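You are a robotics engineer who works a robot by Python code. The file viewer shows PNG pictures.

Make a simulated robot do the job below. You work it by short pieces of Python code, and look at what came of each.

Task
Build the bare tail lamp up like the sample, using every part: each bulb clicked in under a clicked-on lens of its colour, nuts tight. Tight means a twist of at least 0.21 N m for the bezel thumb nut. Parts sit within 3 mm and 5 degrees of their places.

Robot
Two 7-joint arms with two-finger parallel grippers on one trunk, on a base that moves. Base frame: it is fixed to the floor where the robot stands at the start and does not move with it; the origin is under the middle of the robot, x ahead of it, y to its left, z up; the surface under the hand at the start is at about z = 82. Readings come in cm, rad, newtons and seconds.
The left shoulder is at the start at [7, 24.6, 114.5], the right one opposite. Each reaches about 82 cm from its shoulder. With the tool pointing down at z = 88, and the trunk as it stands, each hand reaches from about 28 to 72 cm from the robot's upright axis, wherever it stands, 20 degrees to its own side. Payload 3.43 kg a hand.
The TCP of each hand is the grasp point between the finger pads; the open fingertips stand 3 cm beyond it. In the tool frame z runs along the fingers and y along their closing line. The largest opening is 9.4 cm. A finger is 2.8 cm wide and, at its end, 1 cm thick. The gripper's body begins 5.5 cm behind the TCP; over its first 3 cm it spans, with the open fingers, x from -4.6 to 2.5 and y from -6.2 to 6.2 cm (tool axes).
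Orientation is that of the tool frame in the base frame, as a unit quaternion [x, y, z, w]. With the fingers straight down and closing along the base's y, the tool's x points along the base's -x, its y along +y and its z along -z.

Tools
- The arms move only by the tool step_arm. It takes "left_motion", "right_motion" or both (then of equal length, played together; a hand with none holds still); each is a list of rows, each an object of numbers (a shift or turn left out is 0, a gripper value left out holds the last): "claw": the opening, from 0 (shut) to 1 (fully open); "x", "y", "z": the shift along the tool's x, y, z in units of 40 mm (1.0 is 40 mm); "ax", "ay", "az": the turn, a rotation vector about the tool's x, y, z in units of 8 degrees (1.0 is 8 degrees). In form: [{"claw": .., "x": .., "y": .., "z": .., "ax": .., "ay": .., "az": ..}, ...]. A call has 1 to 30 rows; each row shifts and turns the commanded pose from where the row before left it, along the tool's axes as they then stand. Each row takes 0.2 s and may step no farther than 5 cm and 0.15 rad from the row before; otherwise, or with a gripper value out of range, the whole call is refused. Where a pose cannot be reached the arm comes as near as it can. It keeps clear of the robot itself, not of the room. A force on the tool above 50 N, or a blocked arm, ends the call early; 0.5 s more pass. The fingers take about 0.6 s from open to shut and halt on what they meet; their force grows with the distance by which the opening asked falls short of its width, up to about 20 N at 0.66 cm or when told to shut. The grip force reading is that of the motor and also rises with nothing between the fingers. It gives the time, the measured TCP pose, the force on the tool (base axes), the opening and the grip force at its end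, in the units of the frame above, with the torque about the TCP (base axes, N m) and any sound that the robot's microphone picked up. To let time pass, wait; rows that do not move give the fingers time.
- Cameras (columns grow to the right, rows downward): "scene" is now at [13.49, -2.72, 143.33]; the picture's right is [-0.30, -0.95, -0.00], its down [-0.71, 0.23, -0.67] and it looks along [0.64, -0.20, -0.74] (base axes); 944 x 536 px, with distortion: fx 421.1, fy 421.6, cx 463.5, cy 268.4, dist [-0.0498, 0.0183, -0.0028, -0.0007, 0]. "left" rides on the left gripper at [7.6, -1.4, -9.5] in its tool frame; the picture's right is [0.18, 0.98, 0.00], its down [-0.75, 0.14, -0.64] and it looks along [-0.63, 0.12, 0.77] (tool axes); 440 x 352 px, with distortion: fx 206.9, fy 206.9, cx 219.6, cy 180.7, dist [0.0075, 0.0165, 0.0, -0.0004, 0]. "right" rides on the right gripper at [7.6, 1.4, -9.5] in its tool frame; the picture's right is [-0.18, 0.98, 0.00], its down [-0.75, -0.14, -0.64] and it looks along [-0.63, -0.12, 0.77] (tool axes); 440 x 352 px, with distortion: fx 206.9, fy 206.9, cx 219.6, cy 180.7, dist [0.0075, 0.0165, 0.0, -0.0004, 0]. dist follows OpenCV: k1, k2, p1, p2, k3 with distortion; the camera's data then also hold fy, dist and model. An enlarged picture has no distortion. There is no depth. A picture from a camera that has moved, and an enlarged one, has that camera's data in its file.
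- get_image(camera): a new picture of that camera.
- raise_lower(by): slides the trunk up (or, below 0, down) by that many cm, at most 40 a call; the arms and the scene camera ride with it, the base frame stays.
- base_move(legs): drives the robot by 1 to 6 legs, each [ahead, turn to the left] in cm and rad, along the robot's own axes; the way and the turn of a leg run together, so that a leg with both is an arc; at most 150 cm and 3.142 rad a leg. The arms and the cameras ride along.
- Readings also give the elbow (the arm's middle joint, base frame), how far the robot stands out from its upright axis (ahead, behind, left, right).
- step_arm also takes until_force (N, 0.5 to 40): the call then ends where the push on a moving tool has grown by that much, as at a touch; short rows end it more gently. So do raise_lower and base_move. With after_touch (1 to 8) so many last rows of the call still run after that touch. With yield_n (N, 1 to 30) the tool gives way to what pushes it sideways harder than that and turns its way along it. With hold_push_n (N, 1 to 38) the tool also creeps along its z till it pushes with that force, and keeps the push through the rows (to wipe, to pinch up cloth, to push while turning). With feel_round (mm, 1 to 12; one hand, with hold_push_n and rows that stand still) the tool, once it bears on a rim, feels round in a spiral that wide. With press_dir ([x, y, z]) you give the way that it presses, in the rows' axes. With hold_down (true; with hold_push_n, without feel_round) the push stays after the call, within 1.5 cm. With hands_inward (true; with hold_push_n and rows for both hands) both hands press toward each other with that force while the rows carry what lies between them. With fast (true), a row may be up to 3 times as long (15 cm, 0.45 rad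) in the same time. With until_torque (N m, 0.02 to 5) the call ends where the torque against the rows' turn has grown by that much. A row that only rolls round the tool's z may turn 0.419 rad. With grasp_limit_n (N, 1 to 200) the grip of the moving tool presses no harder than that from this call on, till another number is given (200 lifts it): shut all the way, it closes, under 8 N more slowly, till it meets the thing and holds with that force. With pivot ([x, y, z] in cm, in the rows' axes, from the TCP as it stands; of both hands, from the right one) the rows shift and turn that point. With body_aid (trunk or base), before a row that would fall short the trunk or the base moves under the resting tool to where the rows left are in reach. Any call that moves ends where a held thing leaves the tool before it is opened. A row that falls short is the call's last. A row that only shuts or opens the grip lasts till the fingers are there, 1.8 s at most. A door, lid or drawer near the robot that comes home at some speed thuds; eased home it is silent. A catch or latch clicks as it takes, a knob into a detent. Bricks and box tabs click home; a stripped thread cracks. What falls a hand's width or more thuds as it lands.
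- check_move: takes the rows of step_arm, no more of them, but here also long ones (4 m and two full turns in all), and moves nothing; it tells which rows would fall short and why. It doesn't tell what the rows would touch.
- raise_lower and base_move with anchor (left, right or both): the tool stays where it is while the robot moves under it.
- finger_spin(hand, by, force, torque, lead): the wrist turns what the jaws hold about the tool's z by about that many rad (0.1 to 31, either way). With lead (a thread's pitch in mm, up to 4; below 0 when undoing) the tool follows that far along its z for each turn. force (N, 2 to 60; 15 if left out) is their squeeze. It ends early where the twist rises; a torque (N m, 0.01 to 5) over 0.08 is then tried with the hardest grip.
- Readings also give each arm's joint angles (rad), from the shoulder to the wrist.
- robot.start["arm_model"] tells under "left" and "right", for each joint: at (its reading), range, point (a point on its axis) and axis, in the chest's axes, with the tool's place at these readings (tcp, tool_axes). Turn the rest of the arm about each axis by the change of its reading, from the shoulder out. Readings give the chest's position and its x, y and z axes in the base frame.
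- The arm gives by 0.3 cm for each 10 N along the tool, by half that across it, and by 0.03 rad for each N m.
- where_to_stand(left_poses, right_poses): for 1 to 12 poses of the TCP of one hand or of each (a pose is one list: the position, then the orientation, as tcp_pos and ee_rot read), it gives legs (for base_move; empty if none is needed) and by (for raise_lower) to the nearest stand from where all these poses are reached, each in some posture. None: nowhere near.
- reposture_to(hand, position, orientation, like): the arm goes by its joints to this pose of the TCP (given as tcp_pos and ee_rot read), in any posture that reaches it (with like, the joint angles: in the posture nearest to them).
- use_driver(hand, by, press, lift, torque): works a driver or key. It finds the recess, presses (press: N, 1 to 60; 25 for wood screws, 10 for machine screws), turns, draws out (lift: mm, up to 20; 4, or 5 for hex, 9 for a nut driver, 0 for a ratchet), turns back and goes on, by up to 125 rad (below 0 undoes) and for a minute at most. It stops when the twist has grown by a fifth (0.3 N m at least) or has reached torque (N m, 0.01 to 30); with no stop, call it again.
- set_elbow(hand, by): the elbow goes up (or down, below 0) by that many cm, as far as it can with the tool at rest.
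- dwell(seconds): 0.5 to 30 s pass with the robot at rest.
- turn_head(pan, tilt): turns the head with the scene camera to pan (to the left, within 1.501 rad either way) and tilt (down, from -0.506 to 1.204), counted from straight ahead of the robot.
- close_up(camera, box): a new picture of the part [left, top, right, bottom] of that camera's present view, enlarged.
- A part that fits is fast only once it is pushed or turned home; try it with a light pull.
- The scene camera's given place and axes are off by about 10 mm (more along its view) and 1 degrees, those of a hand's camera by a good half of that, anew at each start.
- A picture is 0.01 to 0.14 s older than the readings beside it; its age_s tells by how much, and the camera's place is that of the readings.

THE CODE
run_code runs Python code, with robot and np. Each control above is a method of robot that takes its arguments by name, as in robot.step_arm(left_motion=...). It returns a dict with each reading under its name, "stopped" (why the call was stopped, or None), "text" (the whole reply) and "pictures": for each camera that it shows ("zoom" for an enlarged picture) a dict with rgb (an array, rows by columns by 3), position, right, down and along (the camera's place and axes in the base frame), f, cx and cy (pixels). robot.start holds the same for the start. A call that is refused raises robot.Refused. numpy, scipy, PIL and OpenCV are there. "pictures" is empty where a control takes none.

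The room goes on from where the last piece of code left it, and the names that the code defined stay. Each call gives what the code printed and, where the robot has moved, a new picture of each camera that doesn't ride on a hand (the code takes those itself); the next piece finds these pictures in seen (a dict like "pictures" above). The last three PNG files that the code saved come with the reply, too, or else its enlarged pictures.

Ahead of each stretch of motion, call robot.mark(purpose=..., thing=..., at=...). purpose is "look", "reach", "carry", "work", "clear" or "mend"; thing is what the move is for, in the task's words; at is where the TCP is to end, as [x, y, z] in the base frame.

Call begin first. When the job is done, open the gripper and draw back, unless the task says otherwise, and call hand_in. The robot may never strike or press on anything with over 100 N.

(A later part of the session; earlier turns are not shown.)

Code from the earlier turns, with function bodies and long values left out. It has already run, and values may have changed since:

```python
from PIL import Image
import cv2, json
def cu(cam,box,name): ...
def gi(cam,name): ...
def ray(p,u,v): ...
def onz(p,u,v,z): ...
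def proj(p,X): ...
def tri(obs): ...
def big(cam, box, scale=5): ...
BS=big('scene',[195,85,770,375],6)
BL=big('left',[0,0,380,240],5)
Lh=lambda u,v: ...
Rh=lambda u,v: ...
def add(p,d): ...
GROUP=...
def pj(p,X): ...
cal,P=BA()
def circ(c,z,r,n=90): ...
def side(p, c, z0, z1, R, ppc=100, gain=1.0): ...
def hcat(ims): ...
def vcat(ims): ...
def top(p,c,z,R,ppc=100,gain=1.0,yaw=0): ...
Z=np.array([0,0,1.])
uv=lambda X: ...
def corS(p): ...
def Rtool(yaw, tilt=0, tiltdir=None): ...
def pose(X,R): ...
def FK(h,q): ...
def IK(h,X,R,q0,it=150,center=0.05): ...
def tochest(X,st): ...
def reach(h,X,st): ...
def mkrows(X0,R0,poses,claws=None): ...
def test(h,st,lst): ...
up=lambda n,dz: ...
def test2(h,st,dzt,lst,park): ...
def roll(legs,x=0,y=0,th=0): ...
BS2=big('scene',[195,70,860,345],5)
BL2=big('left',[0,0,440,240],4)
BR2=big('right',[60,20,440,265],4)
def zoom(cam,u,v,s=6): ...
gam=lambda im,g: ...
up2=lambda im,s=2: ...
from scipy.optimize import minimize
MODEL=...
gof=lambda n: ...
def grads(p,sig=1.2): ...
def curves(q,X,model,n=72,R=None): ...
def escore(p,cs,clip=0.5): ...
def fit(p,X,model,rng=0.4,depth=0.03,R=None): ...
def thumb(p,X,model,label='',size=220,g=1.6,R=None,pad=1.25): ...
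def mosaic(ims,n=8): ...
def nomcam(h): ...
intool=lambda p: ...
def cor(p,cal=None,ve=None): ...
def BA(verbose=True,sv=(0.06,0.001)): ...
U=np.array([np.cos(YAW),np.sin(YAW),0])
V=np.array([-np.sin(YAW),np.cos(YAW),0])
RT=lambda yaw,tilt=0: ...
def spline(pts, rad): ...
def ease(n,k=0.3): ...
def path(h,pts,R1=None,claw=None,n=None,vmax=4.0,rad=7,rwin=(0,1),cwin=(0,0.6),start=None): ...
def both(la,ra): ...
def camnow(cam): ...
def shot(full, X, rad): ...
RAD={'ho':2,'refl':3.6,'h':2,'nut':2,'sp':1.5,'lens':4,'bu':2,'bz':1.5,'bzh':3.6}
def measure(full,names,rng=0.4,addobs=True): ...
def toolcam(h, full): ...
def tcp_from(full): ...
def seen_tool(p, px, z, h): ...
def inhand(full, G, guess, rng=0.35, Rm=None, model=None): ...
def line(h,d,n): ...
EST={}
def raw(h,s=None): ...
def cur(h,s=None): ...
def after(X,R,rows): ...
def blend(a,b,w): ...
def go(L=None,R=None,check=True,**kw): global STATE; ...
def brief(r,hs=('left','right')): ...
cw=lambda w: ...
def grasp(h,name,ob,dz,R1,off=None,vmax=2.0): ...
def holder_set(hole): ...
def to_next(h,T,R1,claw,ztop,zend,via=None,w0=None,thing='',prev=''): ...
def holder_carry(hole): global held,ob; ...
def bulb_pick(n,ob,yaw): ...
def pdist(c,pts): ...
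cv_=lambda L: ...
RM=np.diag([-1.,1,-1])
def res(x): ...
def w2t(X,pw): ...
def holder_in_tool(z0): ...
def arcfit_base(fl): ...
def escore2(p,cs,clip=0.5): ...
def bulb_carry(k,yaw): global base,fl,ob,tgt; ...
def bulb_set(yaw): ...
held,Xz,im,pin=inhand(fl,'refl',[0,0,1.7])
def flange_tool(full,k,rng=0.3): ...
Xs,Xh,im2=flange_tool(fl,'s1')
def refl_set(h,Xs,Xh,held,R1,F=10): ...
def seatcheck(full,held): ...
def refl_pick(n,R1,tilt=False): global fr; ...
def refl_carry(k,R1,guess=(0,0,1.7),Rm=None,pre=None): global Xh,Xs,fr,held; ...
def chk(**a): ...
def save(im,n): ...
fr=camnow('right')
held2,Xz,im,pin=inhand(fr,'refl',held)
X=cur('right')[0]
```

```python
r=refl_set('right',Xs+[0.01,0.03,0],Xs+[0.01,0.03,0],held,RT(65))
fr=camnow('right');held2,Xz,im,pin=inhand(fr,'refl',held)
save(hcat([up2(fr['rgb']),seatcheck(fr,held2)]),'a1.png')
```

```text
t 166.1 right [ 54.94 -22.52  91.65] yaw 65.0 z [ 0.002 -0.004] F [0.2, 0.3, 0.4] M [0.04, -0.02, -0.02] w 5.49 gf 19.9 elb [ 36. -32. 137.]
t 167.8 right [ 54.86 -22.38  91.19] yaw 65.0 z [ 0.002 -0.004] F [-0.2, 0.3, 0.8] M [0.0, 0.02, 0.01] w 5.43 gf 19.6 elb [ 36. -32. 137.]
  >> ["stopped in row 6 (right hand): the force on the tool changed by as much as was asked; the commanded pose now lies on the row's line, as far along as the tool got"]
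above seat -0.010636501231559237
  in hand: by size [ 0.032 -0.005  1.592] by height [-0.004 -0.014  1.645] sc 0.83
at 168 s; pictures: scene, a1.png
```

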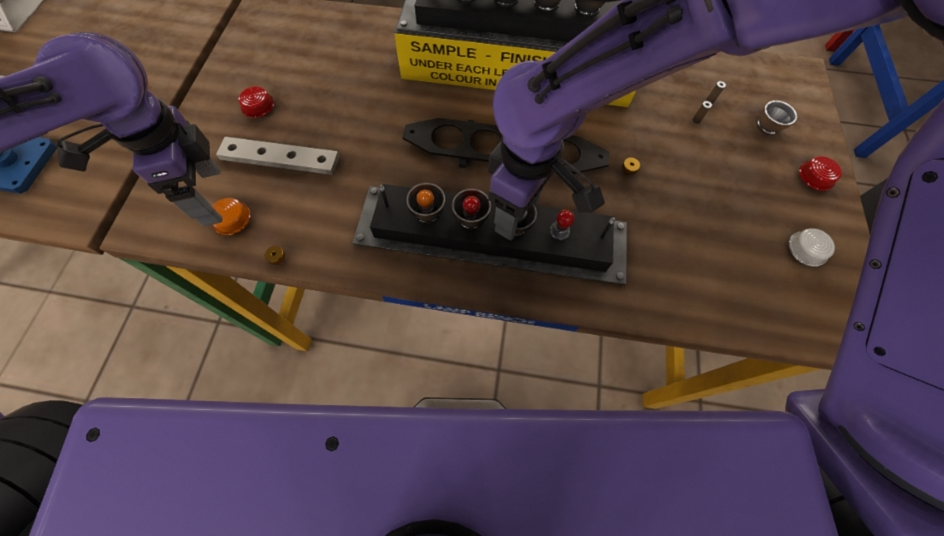

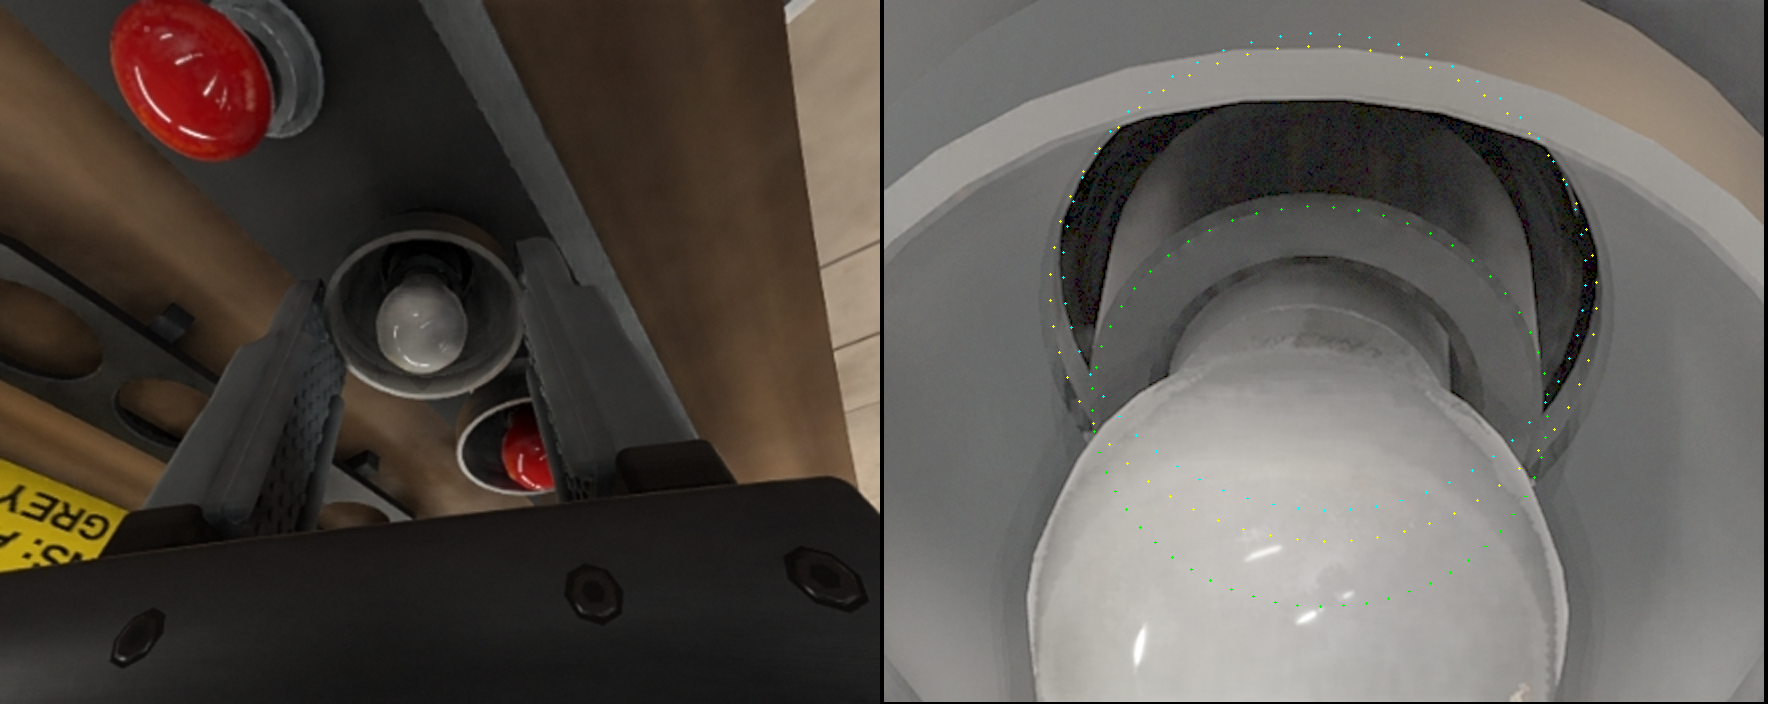

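```python
to_next('right',P['lensW'],RT(65),7.8,97.5,92,thing='lens',prev='reflector')
fr=camnow('right');pw_=shot(fr,P['lensW']-[0,0,1.5],4.2);fl=camnow('left');pl=shot(fl,P['lensO']-[0,0,1.5],4.2)
# joint fit of the lens outline over several views
LV=[(pl,'lensO'),(pw_,'lensW'),(BS,'lensO'),(BS,'lensR1'),(BS,'lensR2'),(BS2,'lensO'),(BS2,'lensR1'),(BS2,'lensR2'),(BL,'lensO'),(BL2,'lensR1'),(BR2,'lensR2')]
def scan(dzs,rs,vs):
    return np.array([[np.mean([escore(p,curves(cor(p),P[n],[(dz,r)],72),0.3) for p,n in vs]) for r in rs] for dz in dzs])
t=scan(np.arange(-2.0,-2.7,-0.05),np.arange(2.96,3.18,0.03),LV[2:]);print(t.round(2))
t=scan(np.arange(-0.2,-0.9,-0.05),np.arange(2.4,2.8,0.03),LV[2:]);print(t.round(2))
save(hcat([gam(up2(pl['rgb']),1.2),up2(pw_['rgb'])]),'a1.png')
```

```text
t 168.5 right [ 54.85 -22.4   91.18] yaw 65.0 z [0.002 0.001] F [-0.1, -0.1, 0.5] M [0.04, 0.0, -0.01] w 7.77 gf 0.0 elb [ 37. -32. 137.]
t 172.7 right [ 48.22 -69.97  92.07] yaw 65.1 z [ 0.004 -0.   ] F [0.4, 1.0, -0.4] M [0.01, -0.02, 0.02] w 7.77 gf 0.0 elb [ 25. -57. 132.]
[[0.57 0.6  0.63 0.7  0.76 0.77 0.78 0.74]
 [0.6  0.67 0.74 0.79 0.81 0.8  0.74 0.68]
 [0.67 0.76 0.82 0.84 0.81 0.74 0.71 0.71]
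 [0.75 0.8  0.8  0.77 0.76 0.78 0.8  0.77]
 [0.74 0.72 0.74 0.77 0.85 0.87 0.82 0.76]
 [0.68 0.69 0.75 0.83 0.87 0.86 0.82 0.76]
 [0.68 0.72 0.78 0.82 0.84 0.85 0.82 0.77]
 [0.71 0.75 0.78 0.8  0.82 0.83 0.8  0.74]
 [0.73 0.76 0.79 0.8  0.8  0.78 0.72 0.66]
 [0.75 0.76 0.77 0.77 0.75 0.7  0.64 0.58]
 [0.76 0.74 0.72 0.7  0.67 0.62 0.57 0.53]
 [0.72 0.7  0.67 0.63 0.59 0.55 0.52 0.5 ]
 [0.64 0.62 0.6  0.58 0.55 0.52 0.5  0.49]
 [0.57 0.56 0.55 0.54 0.53 0.52 0.51 0.49]
 [0.52 0.51 0.51 0.52 0.52 0.52 0.52 0.51]]
[[0.88 0.82 0.78 0.75 0.72 0.7  0.67 0.62 0.55 0.46 0.38 0.3  0.25 0.23]
 [0.71 0.72 0.76 0.8  0.82 0.81 0.76 0.68 0.59 0.51 0.43 0.38 0.32 0.28]
 [0.63 0.66 0.72 0.76 0.81 0.82 0.78 0.73 0.67 0.61 0.55 0.49 0.42 0.35]
 [0.57 0.59 0.63 0.67 0.71 0.74 0.76 0.77 0.75 0.72 0.68 0.62 0.53 0.46]
 [0.48 0.48 0.49 0.54 0.59 0.66 0.72 0.76 0.79 0.8  0.78 0.74 0.67 0.61]
 [0.44 0.39 0.39 0.42 0.49 0.56 0.64 0.73 0.79 0.84 0.85 0.83 0.81 0.75]
 [0.43 0.4  0.38 0.36 0.4  0.49 0.59 0.68 0.78 0.86 0.91 0.9  0.85 0.77]
 [0.4  0.4  0.4  0.4  0.42 0.46 0.54 0.65 0.76 0.85 0.9  0.87 0.8  0.71]
 [0.34 0.35 0.4  0.45 0.5  0.54 0.58 0.64 0.7  0.76 0.78 0.75 0.7  0.65]
 [0.36 0.37 0.41 0.48 0.56 0.61 0.64 0.64 0.62 0.62 0.62 0.61 0.6  0.59]
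 [0.44 0.46 0.48 0.52 0.57 0.59 0.6  0.6  0.56 0.53 0.51 0.51 0.52 0.52]
 [0.5  0.52 0.54 0.54 0.54 0.54 0.52 0.5  0.49 0.48 0.47 0.46 0.46 0.46]
 [0.53 0.53 0.52 0.5  0.49 0.48 0.47 0.46 0.44 0.43 0.44 0.44 0.44 0.44]
 [0.5  0.49 0.47 0.45 0.44 0.44 0.42 0.42 0.42 0.42 0.43 0.42 0.42 0.42]]
at 173 s; pictures: scene, a1.png
```

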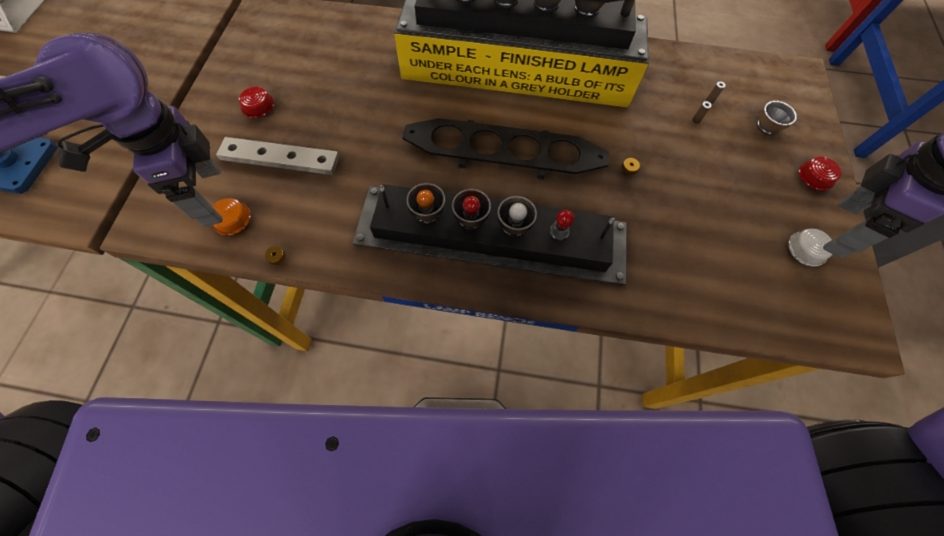

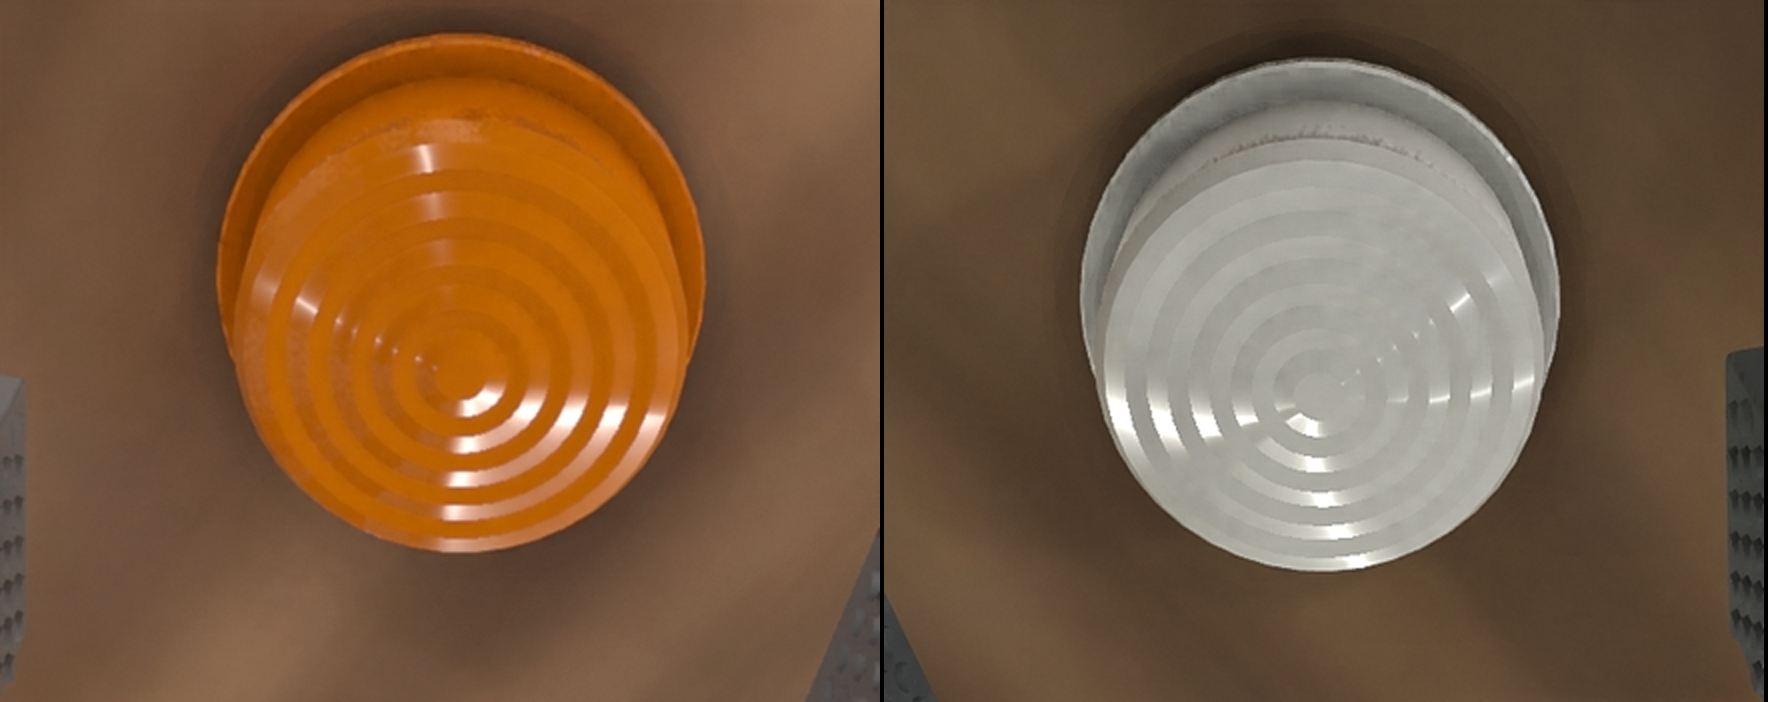

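```python
MODEL['lens']=[(0,0.3),(-0.52,2.69),(-2.25,3.08)];RAD['lens']=4.4
GROUP['rr']=['r1','r2','r3','r4'];MODEL['rr']=[(0,2.795),(0,2.58)];RAD['rr']=3.6
for i in range(1,5):P['r%d'%i]=np.r_[(P['s%d'%i][:2]+P['h%d'%i][:2])/2,89.55]
sc=camnow('scene');ims,_=measure(sc,['r1','r2','r3'],addobs=False)
def lens_tool(full,guess,Rm=None,rng=0.35):
    h=full['cam'];ft=intool(full);ft['view']=None;g=np.array(guess,float);Rm=RM if Rm is None else Rm
    p=intool(shot(ft,g+Rm@[0,0,-1.2],4.2));p['view']=None;q=cor(p)
    v=Rm.T@(q['position']-g);a0=np.arctan2(v[1],v[0])
    def arcs(X):
        out=[]
        for dz,r,c,a,n in[(-2.22,3.08,0,60,40),(-2.2,2.69,0,50,20),(-0.5,2.69,180,60,40),(0,0.3,0,175,10)]:
            t=np.radians(np.linspace(-a,a,n)+c)+a0;out.append(pj(q,X+np.stack([r*np.cos(t),r*np.sin(t),0*t+dz],1)@Rm.T))
        return out
    return fitarcs(p,g,arcs,rng,'lens')
def fitarcs(p,g,arcs,rng,label,up_=np.array([0,0,-1.]),step=0.025):
    q=cor(p);d=g-q['position'];D=np.linalg.norm(d);d/=D;a=np.cross(d,[0,1,0]);a/=np.linalg.norm(a);b=np.cross(d,a)
    f=lambda w:g+w[0]*a+w[1]*b+w[2]*d
    gr=np.arange(-rng,rng+.001,step);best=max((escore2(p,arcs(f([i,j,k])),0.2),i,j,k) for i in gr for j in gr[2:-2] for k in(-.15,0,.15))
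    w0=np.array(best[1:]);s=minimize(lambda w:-escore2(p,arcs(f(w)),0.2),w0,method='Nelder-Mead',options=dict(initial_simplex=np.vstack([w0,w0+np.diag([.02,.02,.1])]),xatol=1e-3,fatol=1e-5))
    Xs=f(s.x);dd=Xs-q['position'];Xh=q['position']+dd*((g-q['position'])@up_)/(dd@up_)
    im=gam(up2(p['rgb']),1.4)
    for c in np.concatenate(arcs(Xs))[::2]:cv2.circle(im,tuple(np.round(c*2+.5).astype(int)),1,(0,255,0),-1)
    print('  %s: guess'%label,g,'by size',Xs,'by height',Xh,'sc %.2f'%-s.fun);return Xs,Xh,im
def rim_tool(full,k,rng=0.3):
    h=full['cam'];X,R=cur(h);g=R.T@(P[k]-X);ft=intool(full);ft['view']=None
    p=intool(shot(ft,g,3.4));p['view']=None;q=cor(p);Rm=R.T;v=R@(q['position']-g);a0=np.arctan2(v[1],v[0])
    def arcs(X):
        t=np.radians(np.linspace(-85,85,60))+a0
        return [pj(q,X+np.stack([r*np.cos(t),r*np.sin(t),0*t],1)@Rm.T) for r in(2.795,2.58)]
    return fitarcs(p,g,arcs,rng,'rim',R.T@Z)
def lens_pick(h,n,R1):
    f=camnow(h);X,R=cur(h);Xs,Xh,im=lens_tool(f,R.T@(P[n]-X),R.T);T=X+R@(0.5*Xs+0.5*Xh);G=T+[0,0,1.0]
    assert np.abs(T-P[n]).max()<0.4
    robot.mark(purpose='reach',thing='lens',at=list(G))
    r=go(**{h[0].upper():path(h,[np.r_[G[:2],G[2]+3.5],G],R1=R1,vmax=2.0)+[dict(claw=0.0)]})
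    assert 5.0<r[h+'_grip_width']<5.5
    return im
def lens_carry(h,k,R1,pre):
    global held,Xs,Xh
    robot.mark(purpose='carry',thing='lens',at=[*P[k][:2],93])
    go(**{h[0].upper():path(h,pre+[np.r_[P[k][:2],100],np.r_[P[k][:2],99]],R1=R1,rwin=(0.15,0.9),rad=6)})
    f=camnow(h);held,_,im=lens_tool(f,[0,0,1.0]);Xs,Xh,im2=rim_tool(f,k)
    save(hcat([up2(f['rgb']),im,im2]),'a1.png')
im0=lens_pick('right','lensW',RT(65));save(im0,'a2.png')
X=cur('right')[0]
lens_carry('right','r3',RT(65),[X+[0,0,5],np.r_[X[:2],98.5]+U*2+V*6,np.r_[P['studR'][:2],100]+U*3])
```

```text
v051s r1 dxy [-0.024 -0.109] depth -0.005 sc 1.54
  v051s r2 dxy [ 0.023 -0.012] depth -0.005 sc 1.65
  v051s r3 dxy [-0.061  0.081] depth -0.005 sc 1.48
  lens: guess [-0.025  0.011  6.948] by size [-0.039  0.114  6.94 ] by height [-0.042  0.113  6.948] sc 1.99
t 175.0 right [ 48.04 -69.78  85.94] yaw 65.1 z [0.002 0.001] F [0.4, 0.1, 0.7] M [-0.03, 0.05, 0.01] w 5.33 gf 20.3 elb [ 27. -58. 129.]
t 179.3 right [ 54.86 -22.54  98.98] yaw 65.1 z [0.002 0.001] F [-0.5, -0.7, -0.7] M [0.02, -0.02, 0.03] w 5.33 gf 19.7 elb [ 31. -32. 140.]
  lens: guess [0. 0. 1.] by size [-0.045  0.015  0.831] by height [-0.171 -0.016  1.   ] sc 1.78
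  rim: guess [0.039 0.023 9.442] by size [-0.006  0.128  9.417] by height [-0.016  0.126  9.442] sc 2.13
at 179 s; pictures: scene, a2.png, a1.png
```

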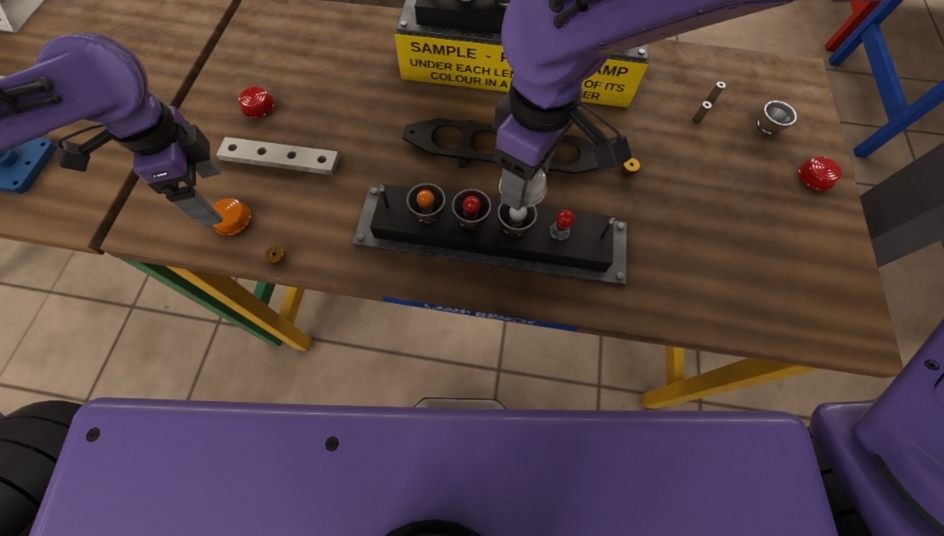

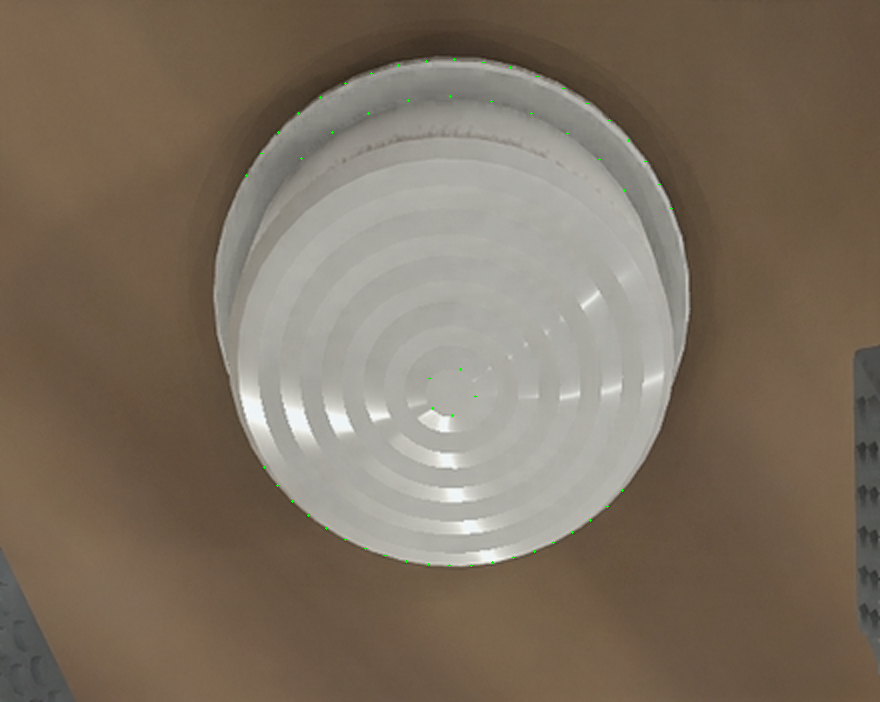

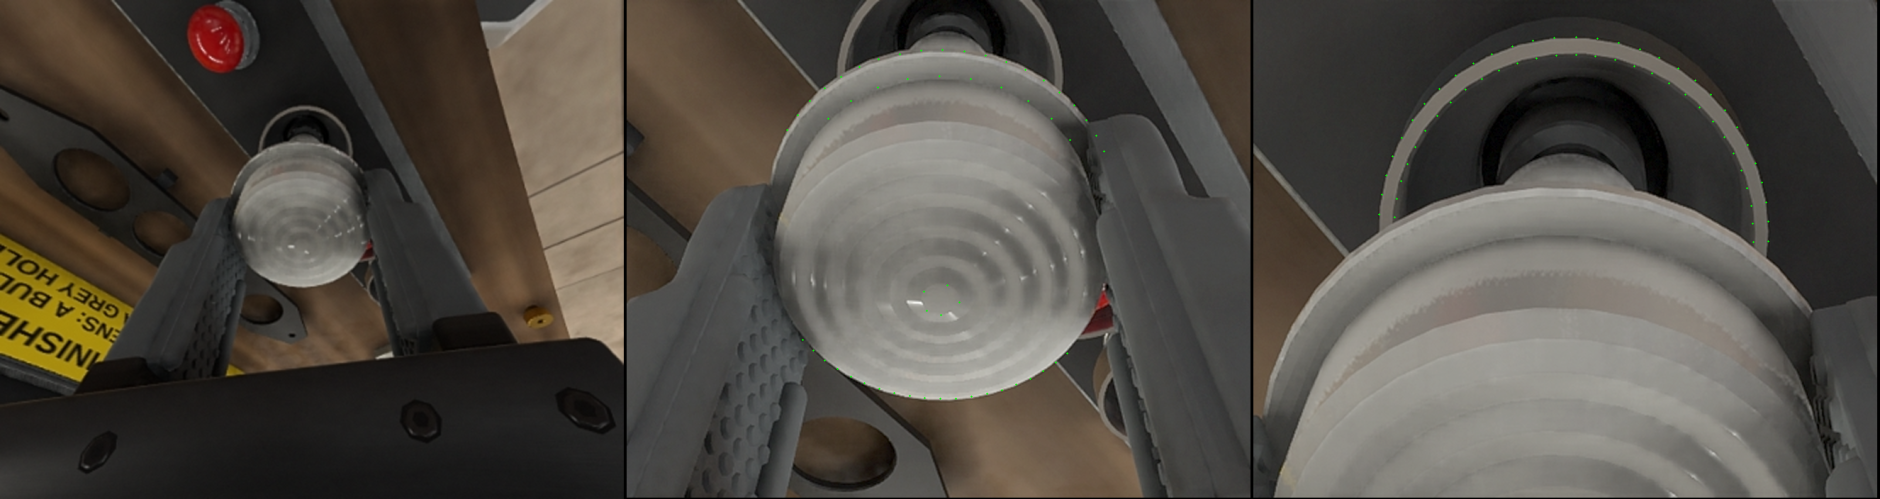

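```python
def lens_set(h,R1,F=18):
    X,R=cur(h);T=X+R@(0.6*Xs+0.4*Xh);G=T+[0,0,2.42]-R1@held;m=h[0].upper()
    go(**{m:path(h,[G+[0,0,3.5],G+[0,0,1.0]],R1=R1,vmax=2.0)})
    robot.mark(purpose='work',thing='lens',at=list(G))
    r=go(**{m:line(h,[0,0,-2.2],9)},until_force=F)
    print('above seat',r[h+'_tcp_pos'][2]-G[2])
    if 'snap' not in r['text']: return False
    r=go(**{m:line(h,[0,0,0.26],2)+[{},{}]},check=False)
    return r[h+'_force'][2]<-2.5
held=np.array([-0.06,0.01,0.86])
ok=lens_set('right',RT(65));print(ok)
fr=camnow('right');h2,_,im=lens_tool(fr,held)
sc=camnow('scene');pz=shot(sc,P['r3'],4)
save(hcat([im,gam(pz['rgb'],1.5)]),'a1.png')
```

```text
t 180.8 right [ 54.78 -22.59  93.94] yaw 65.1 z [ 0.003 -0.001] F [0.7, 0.3, -0.2] M [-0.03, 0.02, 0.06] w 5.33 gf 20.6 elb [ 34. -31. 138.]
t 183.1 right [ 54.81 -22.62  93.01] yaw 65.1 z [ 0.007 -0.001] F [0.8, -1.6, 0.5] M [-0.02, -0.12, 0.0] w 5.33 gf 20.5 elb [ 35. -31. 138.]
  >> ['heard: snap', "stopped in row 9 (right hand): the force on the tool changed by as much as was asked; the commanded pose now lies on the row's line, as far along as the tool got"]
above seat 0.1652139935386998
t 183.9 right [ 54.82 -22.62  93.01] yaw 65.1 z [ 0.005 -0.002] F [0.8, -2.4, -4.7] M [-0.09, -0.24, -0.02] w 5.33 gf 19.4 elb [ 35. -31. 138.]
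True
  lens: guess [-0.06  0.01  0.86] by size [-0.04   0.027  0.793] by height [-0.09   0.015  0.86 ] sc 1.80
at 184 s; pictures: scene, a1.png
```

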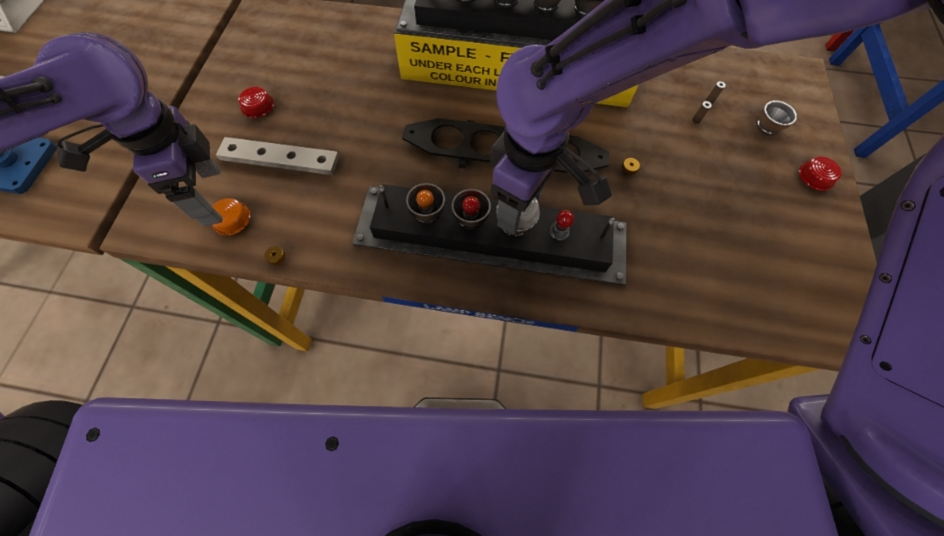

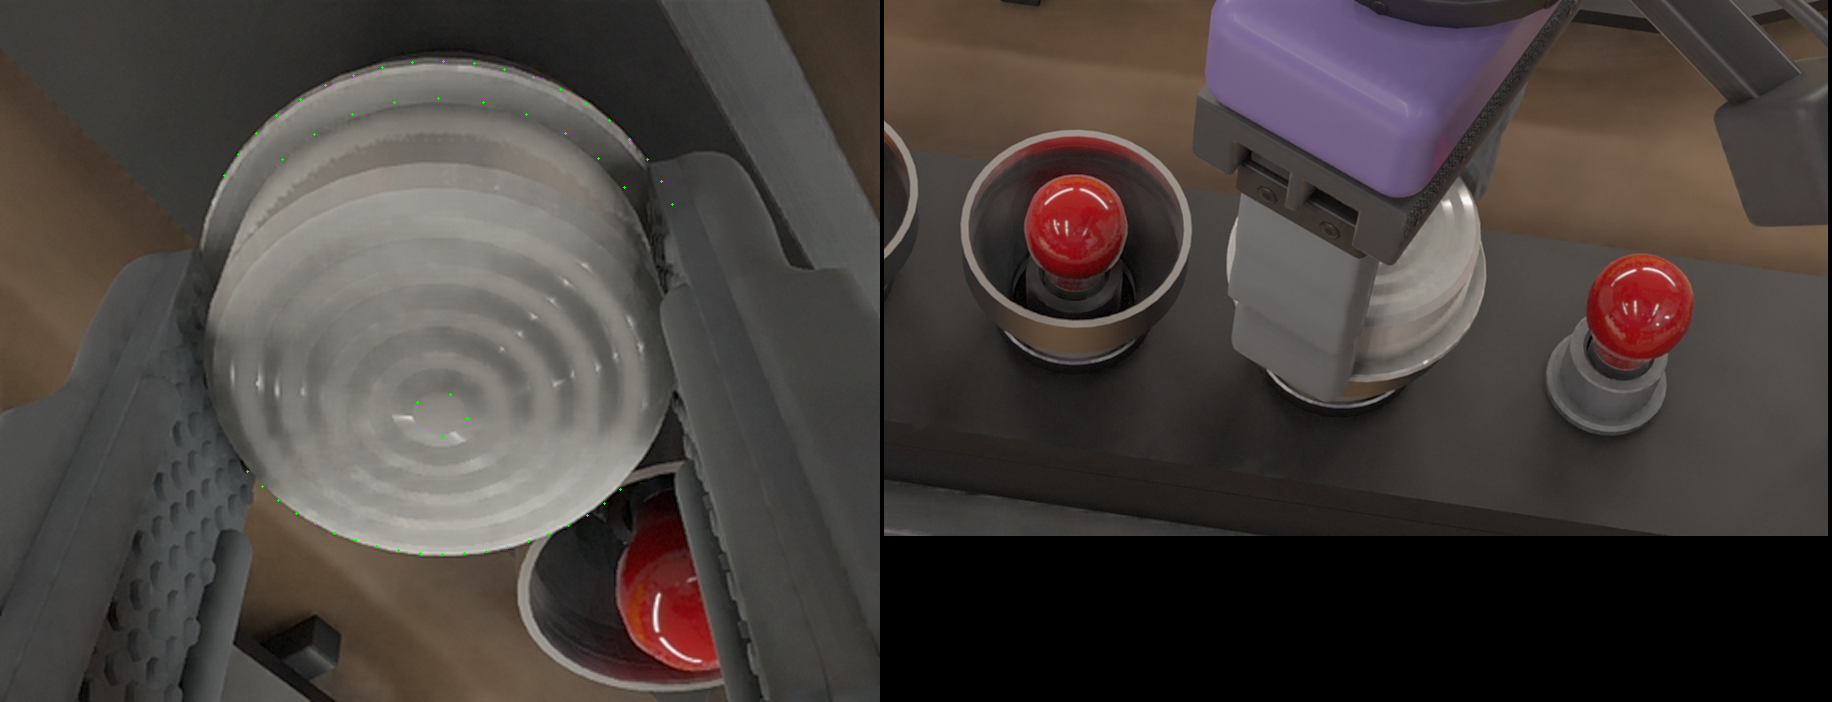

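```python
HD=np.array([np.cos(-0.107),np.sin(-0.107),0])
def emu(h,d,lst,dz=0):
    X0,R0=cur(h);ps=[(X0+[0,0,6],R0)]+[(np.array(a[0])-d*HD-[0,0,dz],RT(*a[1:])) for a in lst]
    return chk(**{h[0].upper():mkrows(X0,R0,ps)})
at=lambda n,z:np.r_[P[n][:2],z]
for d in[5,7,9,11]:
    for t in[0,6,12,18]:
        a=emu('right',d,[(at('reflC',95),-15,t),(at('reflC',87.3),-15,t)]);b=emu('right',d,[(at('spB',95),-10,t),(at('spB',87),-10,t)]);c=emu('right',d,[(at('spA',95),-10,t),(at('spA',87),-10,t)])
        print(d,t,a[:5]=='every',b[:5]=='every',c[:5]=='every')
```

```text
5 0 False False True
5 6 True False True
5 12 True True True
5 18 True True True
7 0 False False True
7 6 True True True
7 12 True True True
7 18 True True True
9 0 True True True
9 6 True True True
9 12 True True True
9 18 True True True
11 0 True True True
11 6 True True True
11 12 True True True
11 18 True True True
at 184 s; pictures: scene
```

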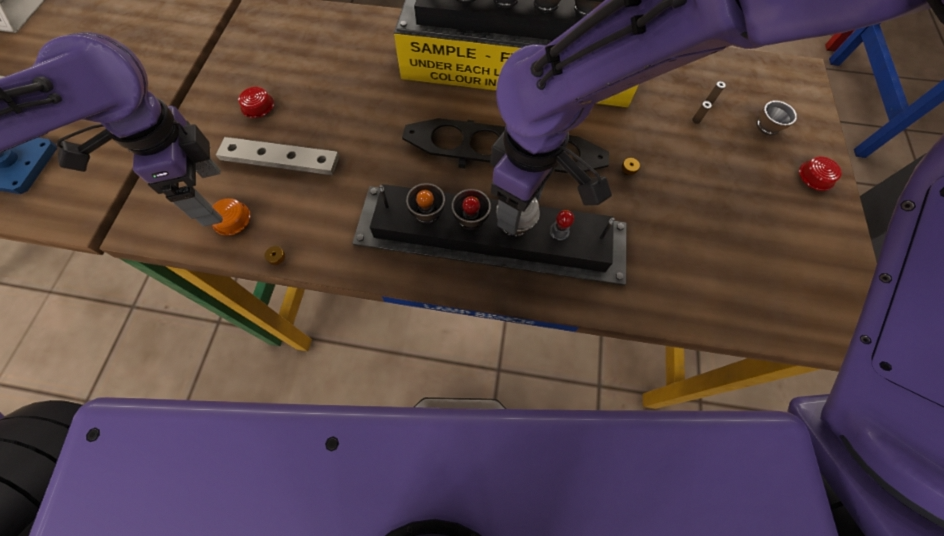

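```python
for d,dz in[(8.5,0),(9,0),(9.5,0),(9.5,5)]:
    print(d,dz)
    print(' refl',emu('right',d,[(at('reflC',95),40),(at('reflC',87.3),40),(at('reflC',99)-3*U,40),(at('s4',100),60),(at('s4',91),60),(at('s4',98),60),(at('lensR2',96),60),(at('lensR2',86),60),(at('lensR2',99),60),(at('s4',100),60),(at('s4',93),60)],dz))
    print(' spR',emu('right',d,[(at('spB',95),0),(at('spB',87),0),(at('spB',99)-3*U,0),(at('studR',100),50),(at('studR',91),50),(at('studR',98),50)],dz))
    print(' spL',emu('right',d,[(at('spA',95),0),(at('spA',87),0),(at('spA',99)-3*U,0),(at('bzh4',100),30),(at('studL',100),55),(at('studL',91),55),(at('studL',98),55)],dz))
    print(' L',emu('left',d,[(at('lensR1',95),-50),(at('lensR1',86),-50),(at('lensR1',99),-50),(at('r2',100),-65),(at('r2',93),-65),(at('r2',98),-65),(at('nutL',97),-40),(at('nutL',86),-40),(at('nutL',97),-40),(at('studL',99),-40),(at('studL',94),-40)],dz))
```

```text
8.5 0
 refl every row is in reach
 spR right hand would fall short: row 3 (row 3: the arm is stretched; short by 1.0 cm and 0.0 rad; another posture of the arm reaches the last pose; with b
 spL every row is in reach
 L left hand would fall short: row 8, 9, 10, 11 (row 8: joint 4 at its end (1 is at the shoulder); short by 9.6 cm and 0.14 rad; another posture of the a
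9 0
 refl every row is in reach
 spR every row is in reach
 spL every row is in reach
 L left hand would fall short: row 8, 9, 10, 11 (row 8: joint 4 at its end (1 is at the shoulder); short by 10.7 cm and 0.157 rad; another posture of the
9.5 0
 refl every row is in reach
 spR right hand would fall short: row 6, 7 (row 6: joint 4 at its end (1 is at the shoulder); short by 9.0 cm and 0.0 rad; the last pose is in reach with t
 spL every row is in reach
 L left hand would fall short: row 8, 9, 10, 11 (row 8: joint 4 at its end (1 is at the shoulder); short by 11.8 cm and 0.157 rad; another posture of the
9.5 5
 refl every row is in reach
 spR right hand would fall short: row 5, 7 (row 5: joint 1, 4 at its end (1 is at the shoulder); short by 0.7 cm and 0.017 rad; the last pose is in reach w
 spL every row is in reach
 L left hand would fall short: row 8, 9, 10, 11 (row 8: joint 4 at its end (1 is at the shoulder); short by 11.0 cm and 0.157 rad; another posture of the
at 184 s; pictures: scene
```

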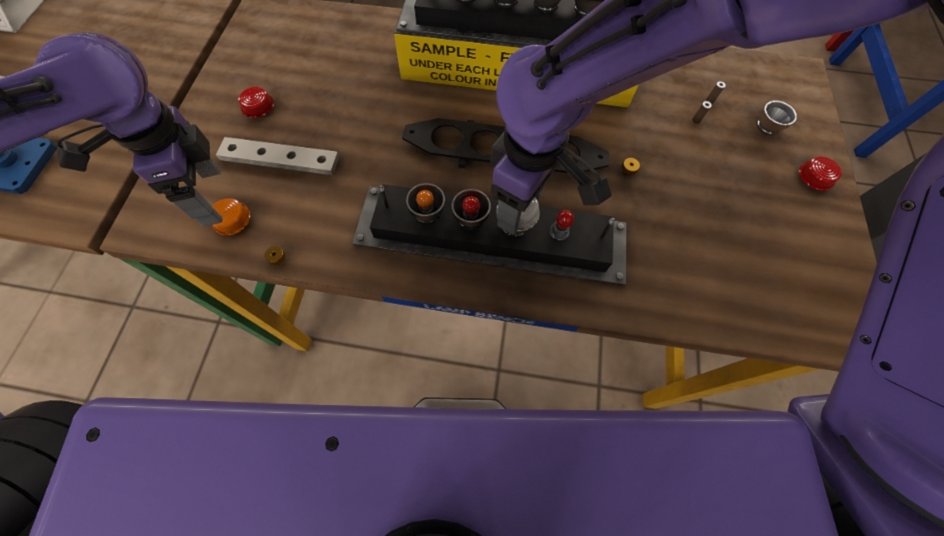

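```python
DB=8.7
to_next('right',P['reflC']-DB*HD,RT(35),7.6,98,92.5,thing='reflector',prev='lens')
im0=lens_pick('left','lensO',RT(-65));save(im0,'a2.png')
X=cur('left')[0]
lens_carry('left','r1',RT(-65),[X+[0,0,5],np.r_[X[:2],98.5]+U*2-V*5,np.r_[P['studL'][:2],100]+V*3])
```

```text
t 185.4 right [ 54.87 -22.65  92.8 ] yaw 65.1 z [ 0.005 -0.002] F [-0.2, -0.1, -0.4] M [-0.01, 0.0, 0.05] w 7.59 gf 0.0 elb [ 35. -31. 138.]
t 190.0 right [ 64.72 -72.71  92.54] yaw 34.9 z [-0.006 -0.001] F [-0.2, 0.1, -0.1] M [0.0, -0.03, 0.02] w 7.59 gf 0.0 elb [ 39. -54. 121.]
  lens: guess [ 0.002 -0.05   6.948] by size [0.277 0.136 6.946] by height [0.276 0.137 6.948] sc 1.53
t 192.2 left [61.94 22.83 86.05] yaw -65.0 z [-0.003  0.003] F [-0.8, 0.1, 0.1] M [0.03, -0.02, 0.03] w 5.3 gf 20.4 elb [ 36.  40. 118.]
t 195.5 left [58.14 -9.34 98.98] yaw -64.9 z [-0.003  0.003] F [0.7, -0.4, -1.0] M [-0.07, -0.02, 0.0] w 5.3 gf 19.8 elb [ 47.  20. 129.]
  lens: guess [0. 0. 1.] by size [-0.175 -0.01   1.049] by height [-0.137 -0.016  1.   ] sc 1.53
  rim: guess [-0.029  0.01   9.442] by size [-0.147  0.081  9.305] by height [-0.206  0.091  9.442] sc 1.90
at 196 s; pictures: scene, a2.png, a1.png
```

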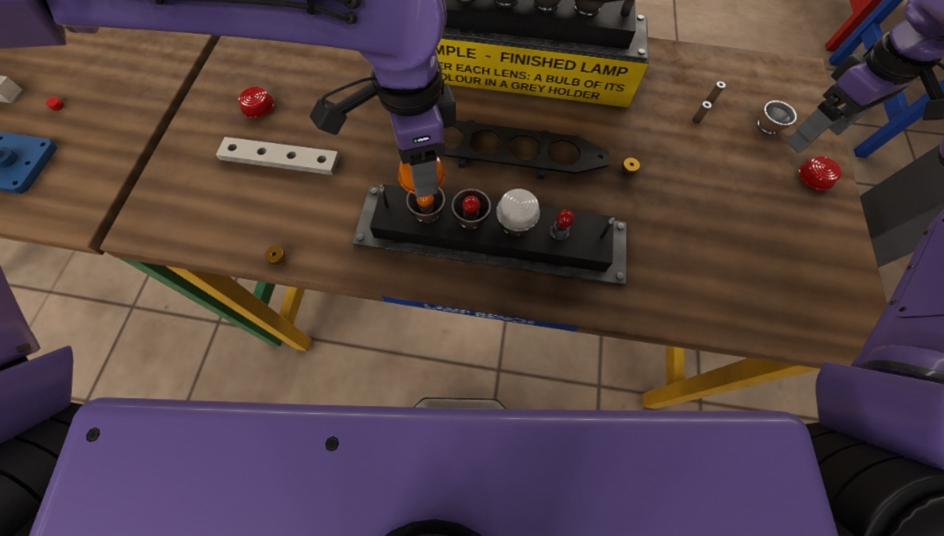

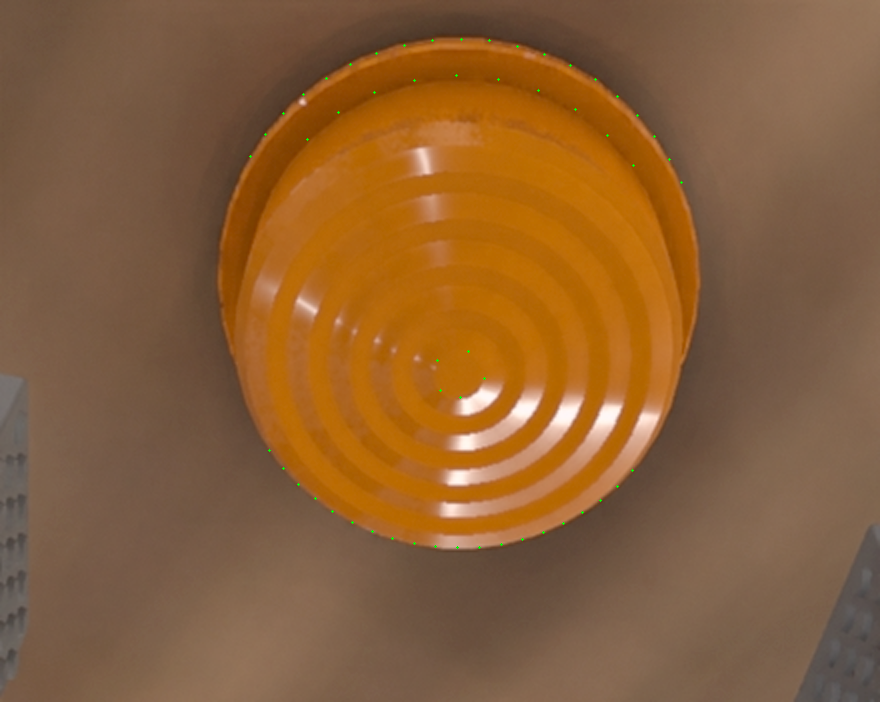

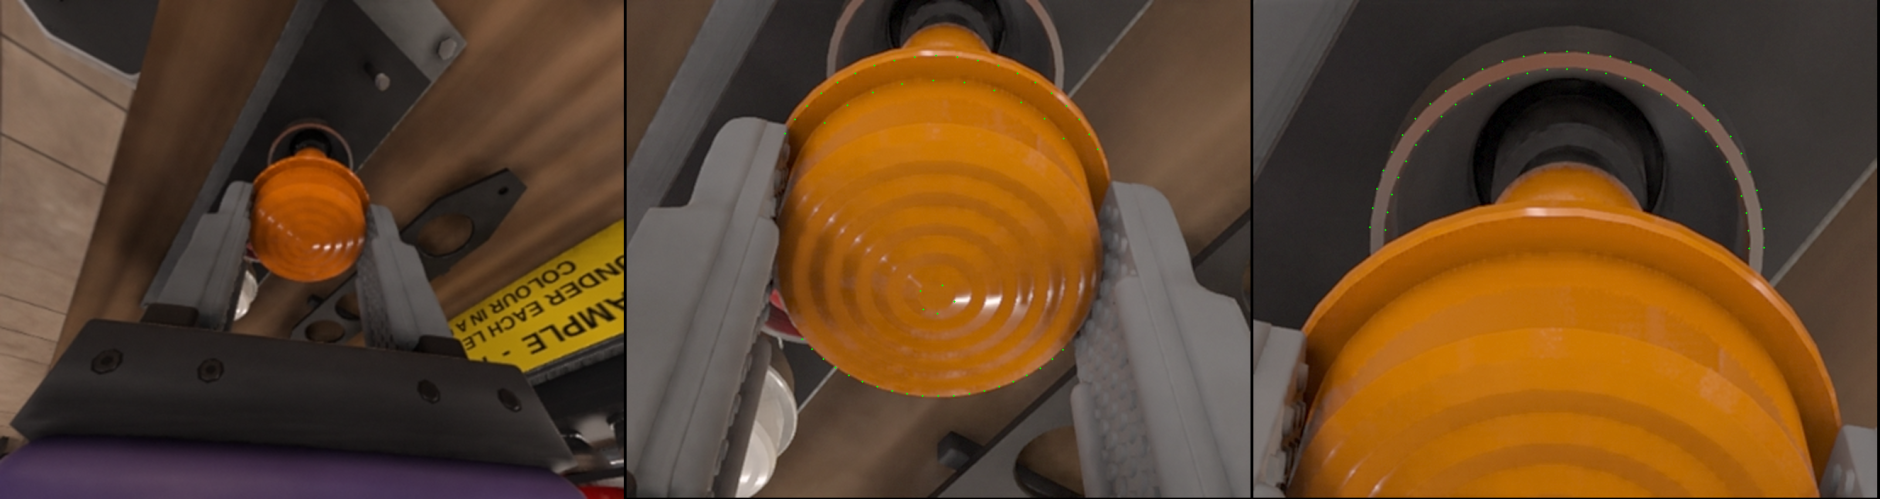

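```python
held=np.array([-0.16,-0.01,1.03])
ok=lens_set('left',RT(-65));print(ok)
assert ok
to_next('left',P['lensR1']-DB*HD,RT(-45),7.8,98,92,thing='lens',prev='lens')
sc=camnow('scene');pz=shot(sc,P['r2'],7);save(gam(pz['rgb'],1.4),'a1.png')
```

```text
t 196.9 left [58.27 -9.49 93.98] yaw -65.0 z [-0.003  0.003] F [0.5, -0.4, 0.0] M [0.04, -0.01, 0.02] w 5.3 gf 19.6 elb [ 48.  19. 127.]
t 199.2 left [58.2  -9.36 93.  ] yaw -65.0 z [0.003 0.003] F [-3.3, 1.1, 0.4] M [-0.08, -0.19, -0.01] w 5.3 gf 19.9 elb [ 49.  19. 127.]
  >> ['heard: snap', "stopped in row 9 (left hand): the force on the tool changed by as much as was asked; the commanded pose now lies on the row's line, as far along as the tool got"]
above seat -0.08217207350838862
t 200.1 left [58.2  -9.36 93.  ] yaw -65.0 z [0.001 0.002] F [-1.1, 0.6, -5.5] M [-0.01, -0.07, 0.04] w 5.3 gf 19.9 elb [ 49.  19. 127.]
True
t 201.6 left [58.23 -9.39 93.  ] yaw -65.0 z [0.003 0.003] F [-0.1, 0.4, -0.2] M [0.0, -0.06, 0.04] w 7.79 gf 0.0 elb [ 49.  19. 127.]
t 205.1 left [77.59 22.15 91.81] yaw -45.1 z [0. 0.] F [0.6, -0.6, 0.8] M [0.03, 0.01, -0.01] w 7.79 gf 0.0 elb [ 46.  30. 121.]
at 205 s; pictures: scene, a1.png
```

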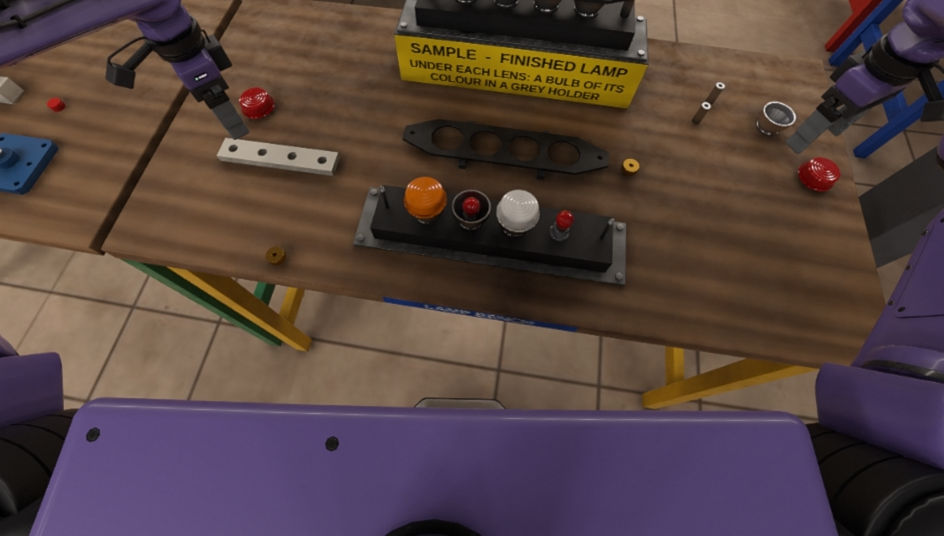

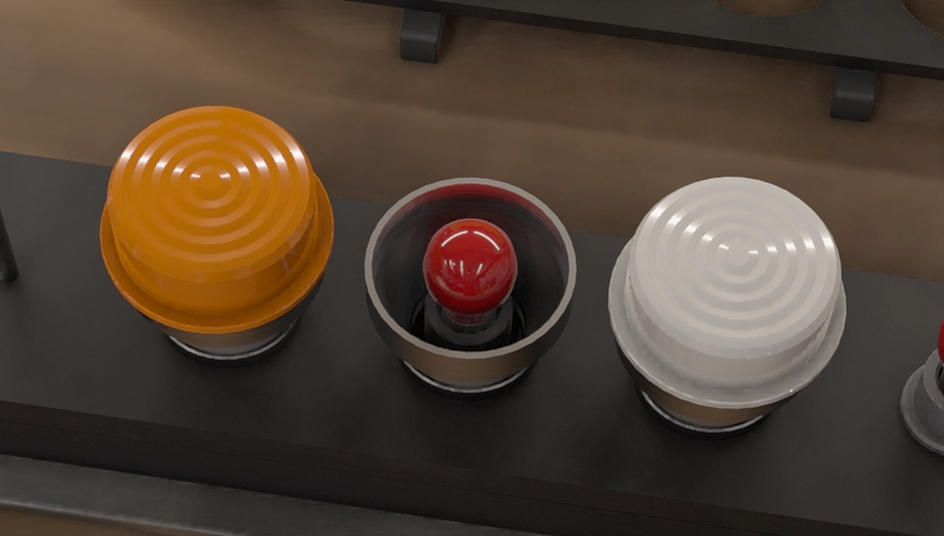

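```python
robot.mark(purpose='reach',thing='reflector',at=[*P['reflC'][:2],92.5])
r=robot.base_move(legs=[[DB,0.0]]);STATE=r;EST.clear();brief(r);print(r['robot x, y, heading'],r['stopped'],r['trunk travel left (down, up)'])
fr=camnow('right');fl=camnow('left');save(hcat([up2(fr['rgb']),up2(fl['rgb'])]),'a1.png')
```

```text
t 206.7 left [86.68 21.11 91.7 ] yaw -45.1 z [-0.001 -0.002] F [0.8, 0.1, -0.4] M [-0.01, -0.01, -0.01] w 7.79 gf 0.0 elb [ 55.  29. 121.]
t 206.7 right [ 73.91 -73.79  92.15] yaw 34.9 z [-0.01  0.  ] F [0.4, 0.4, -0.3] M [0.01, 0.06, 0.01] w 7.59 gf 0.0 elb [ 48. -55. 120.]
[21.91, -10.7, -0.104] None [-73.0, 11.0]
at 207 s; pictures: scene, a1.png
```

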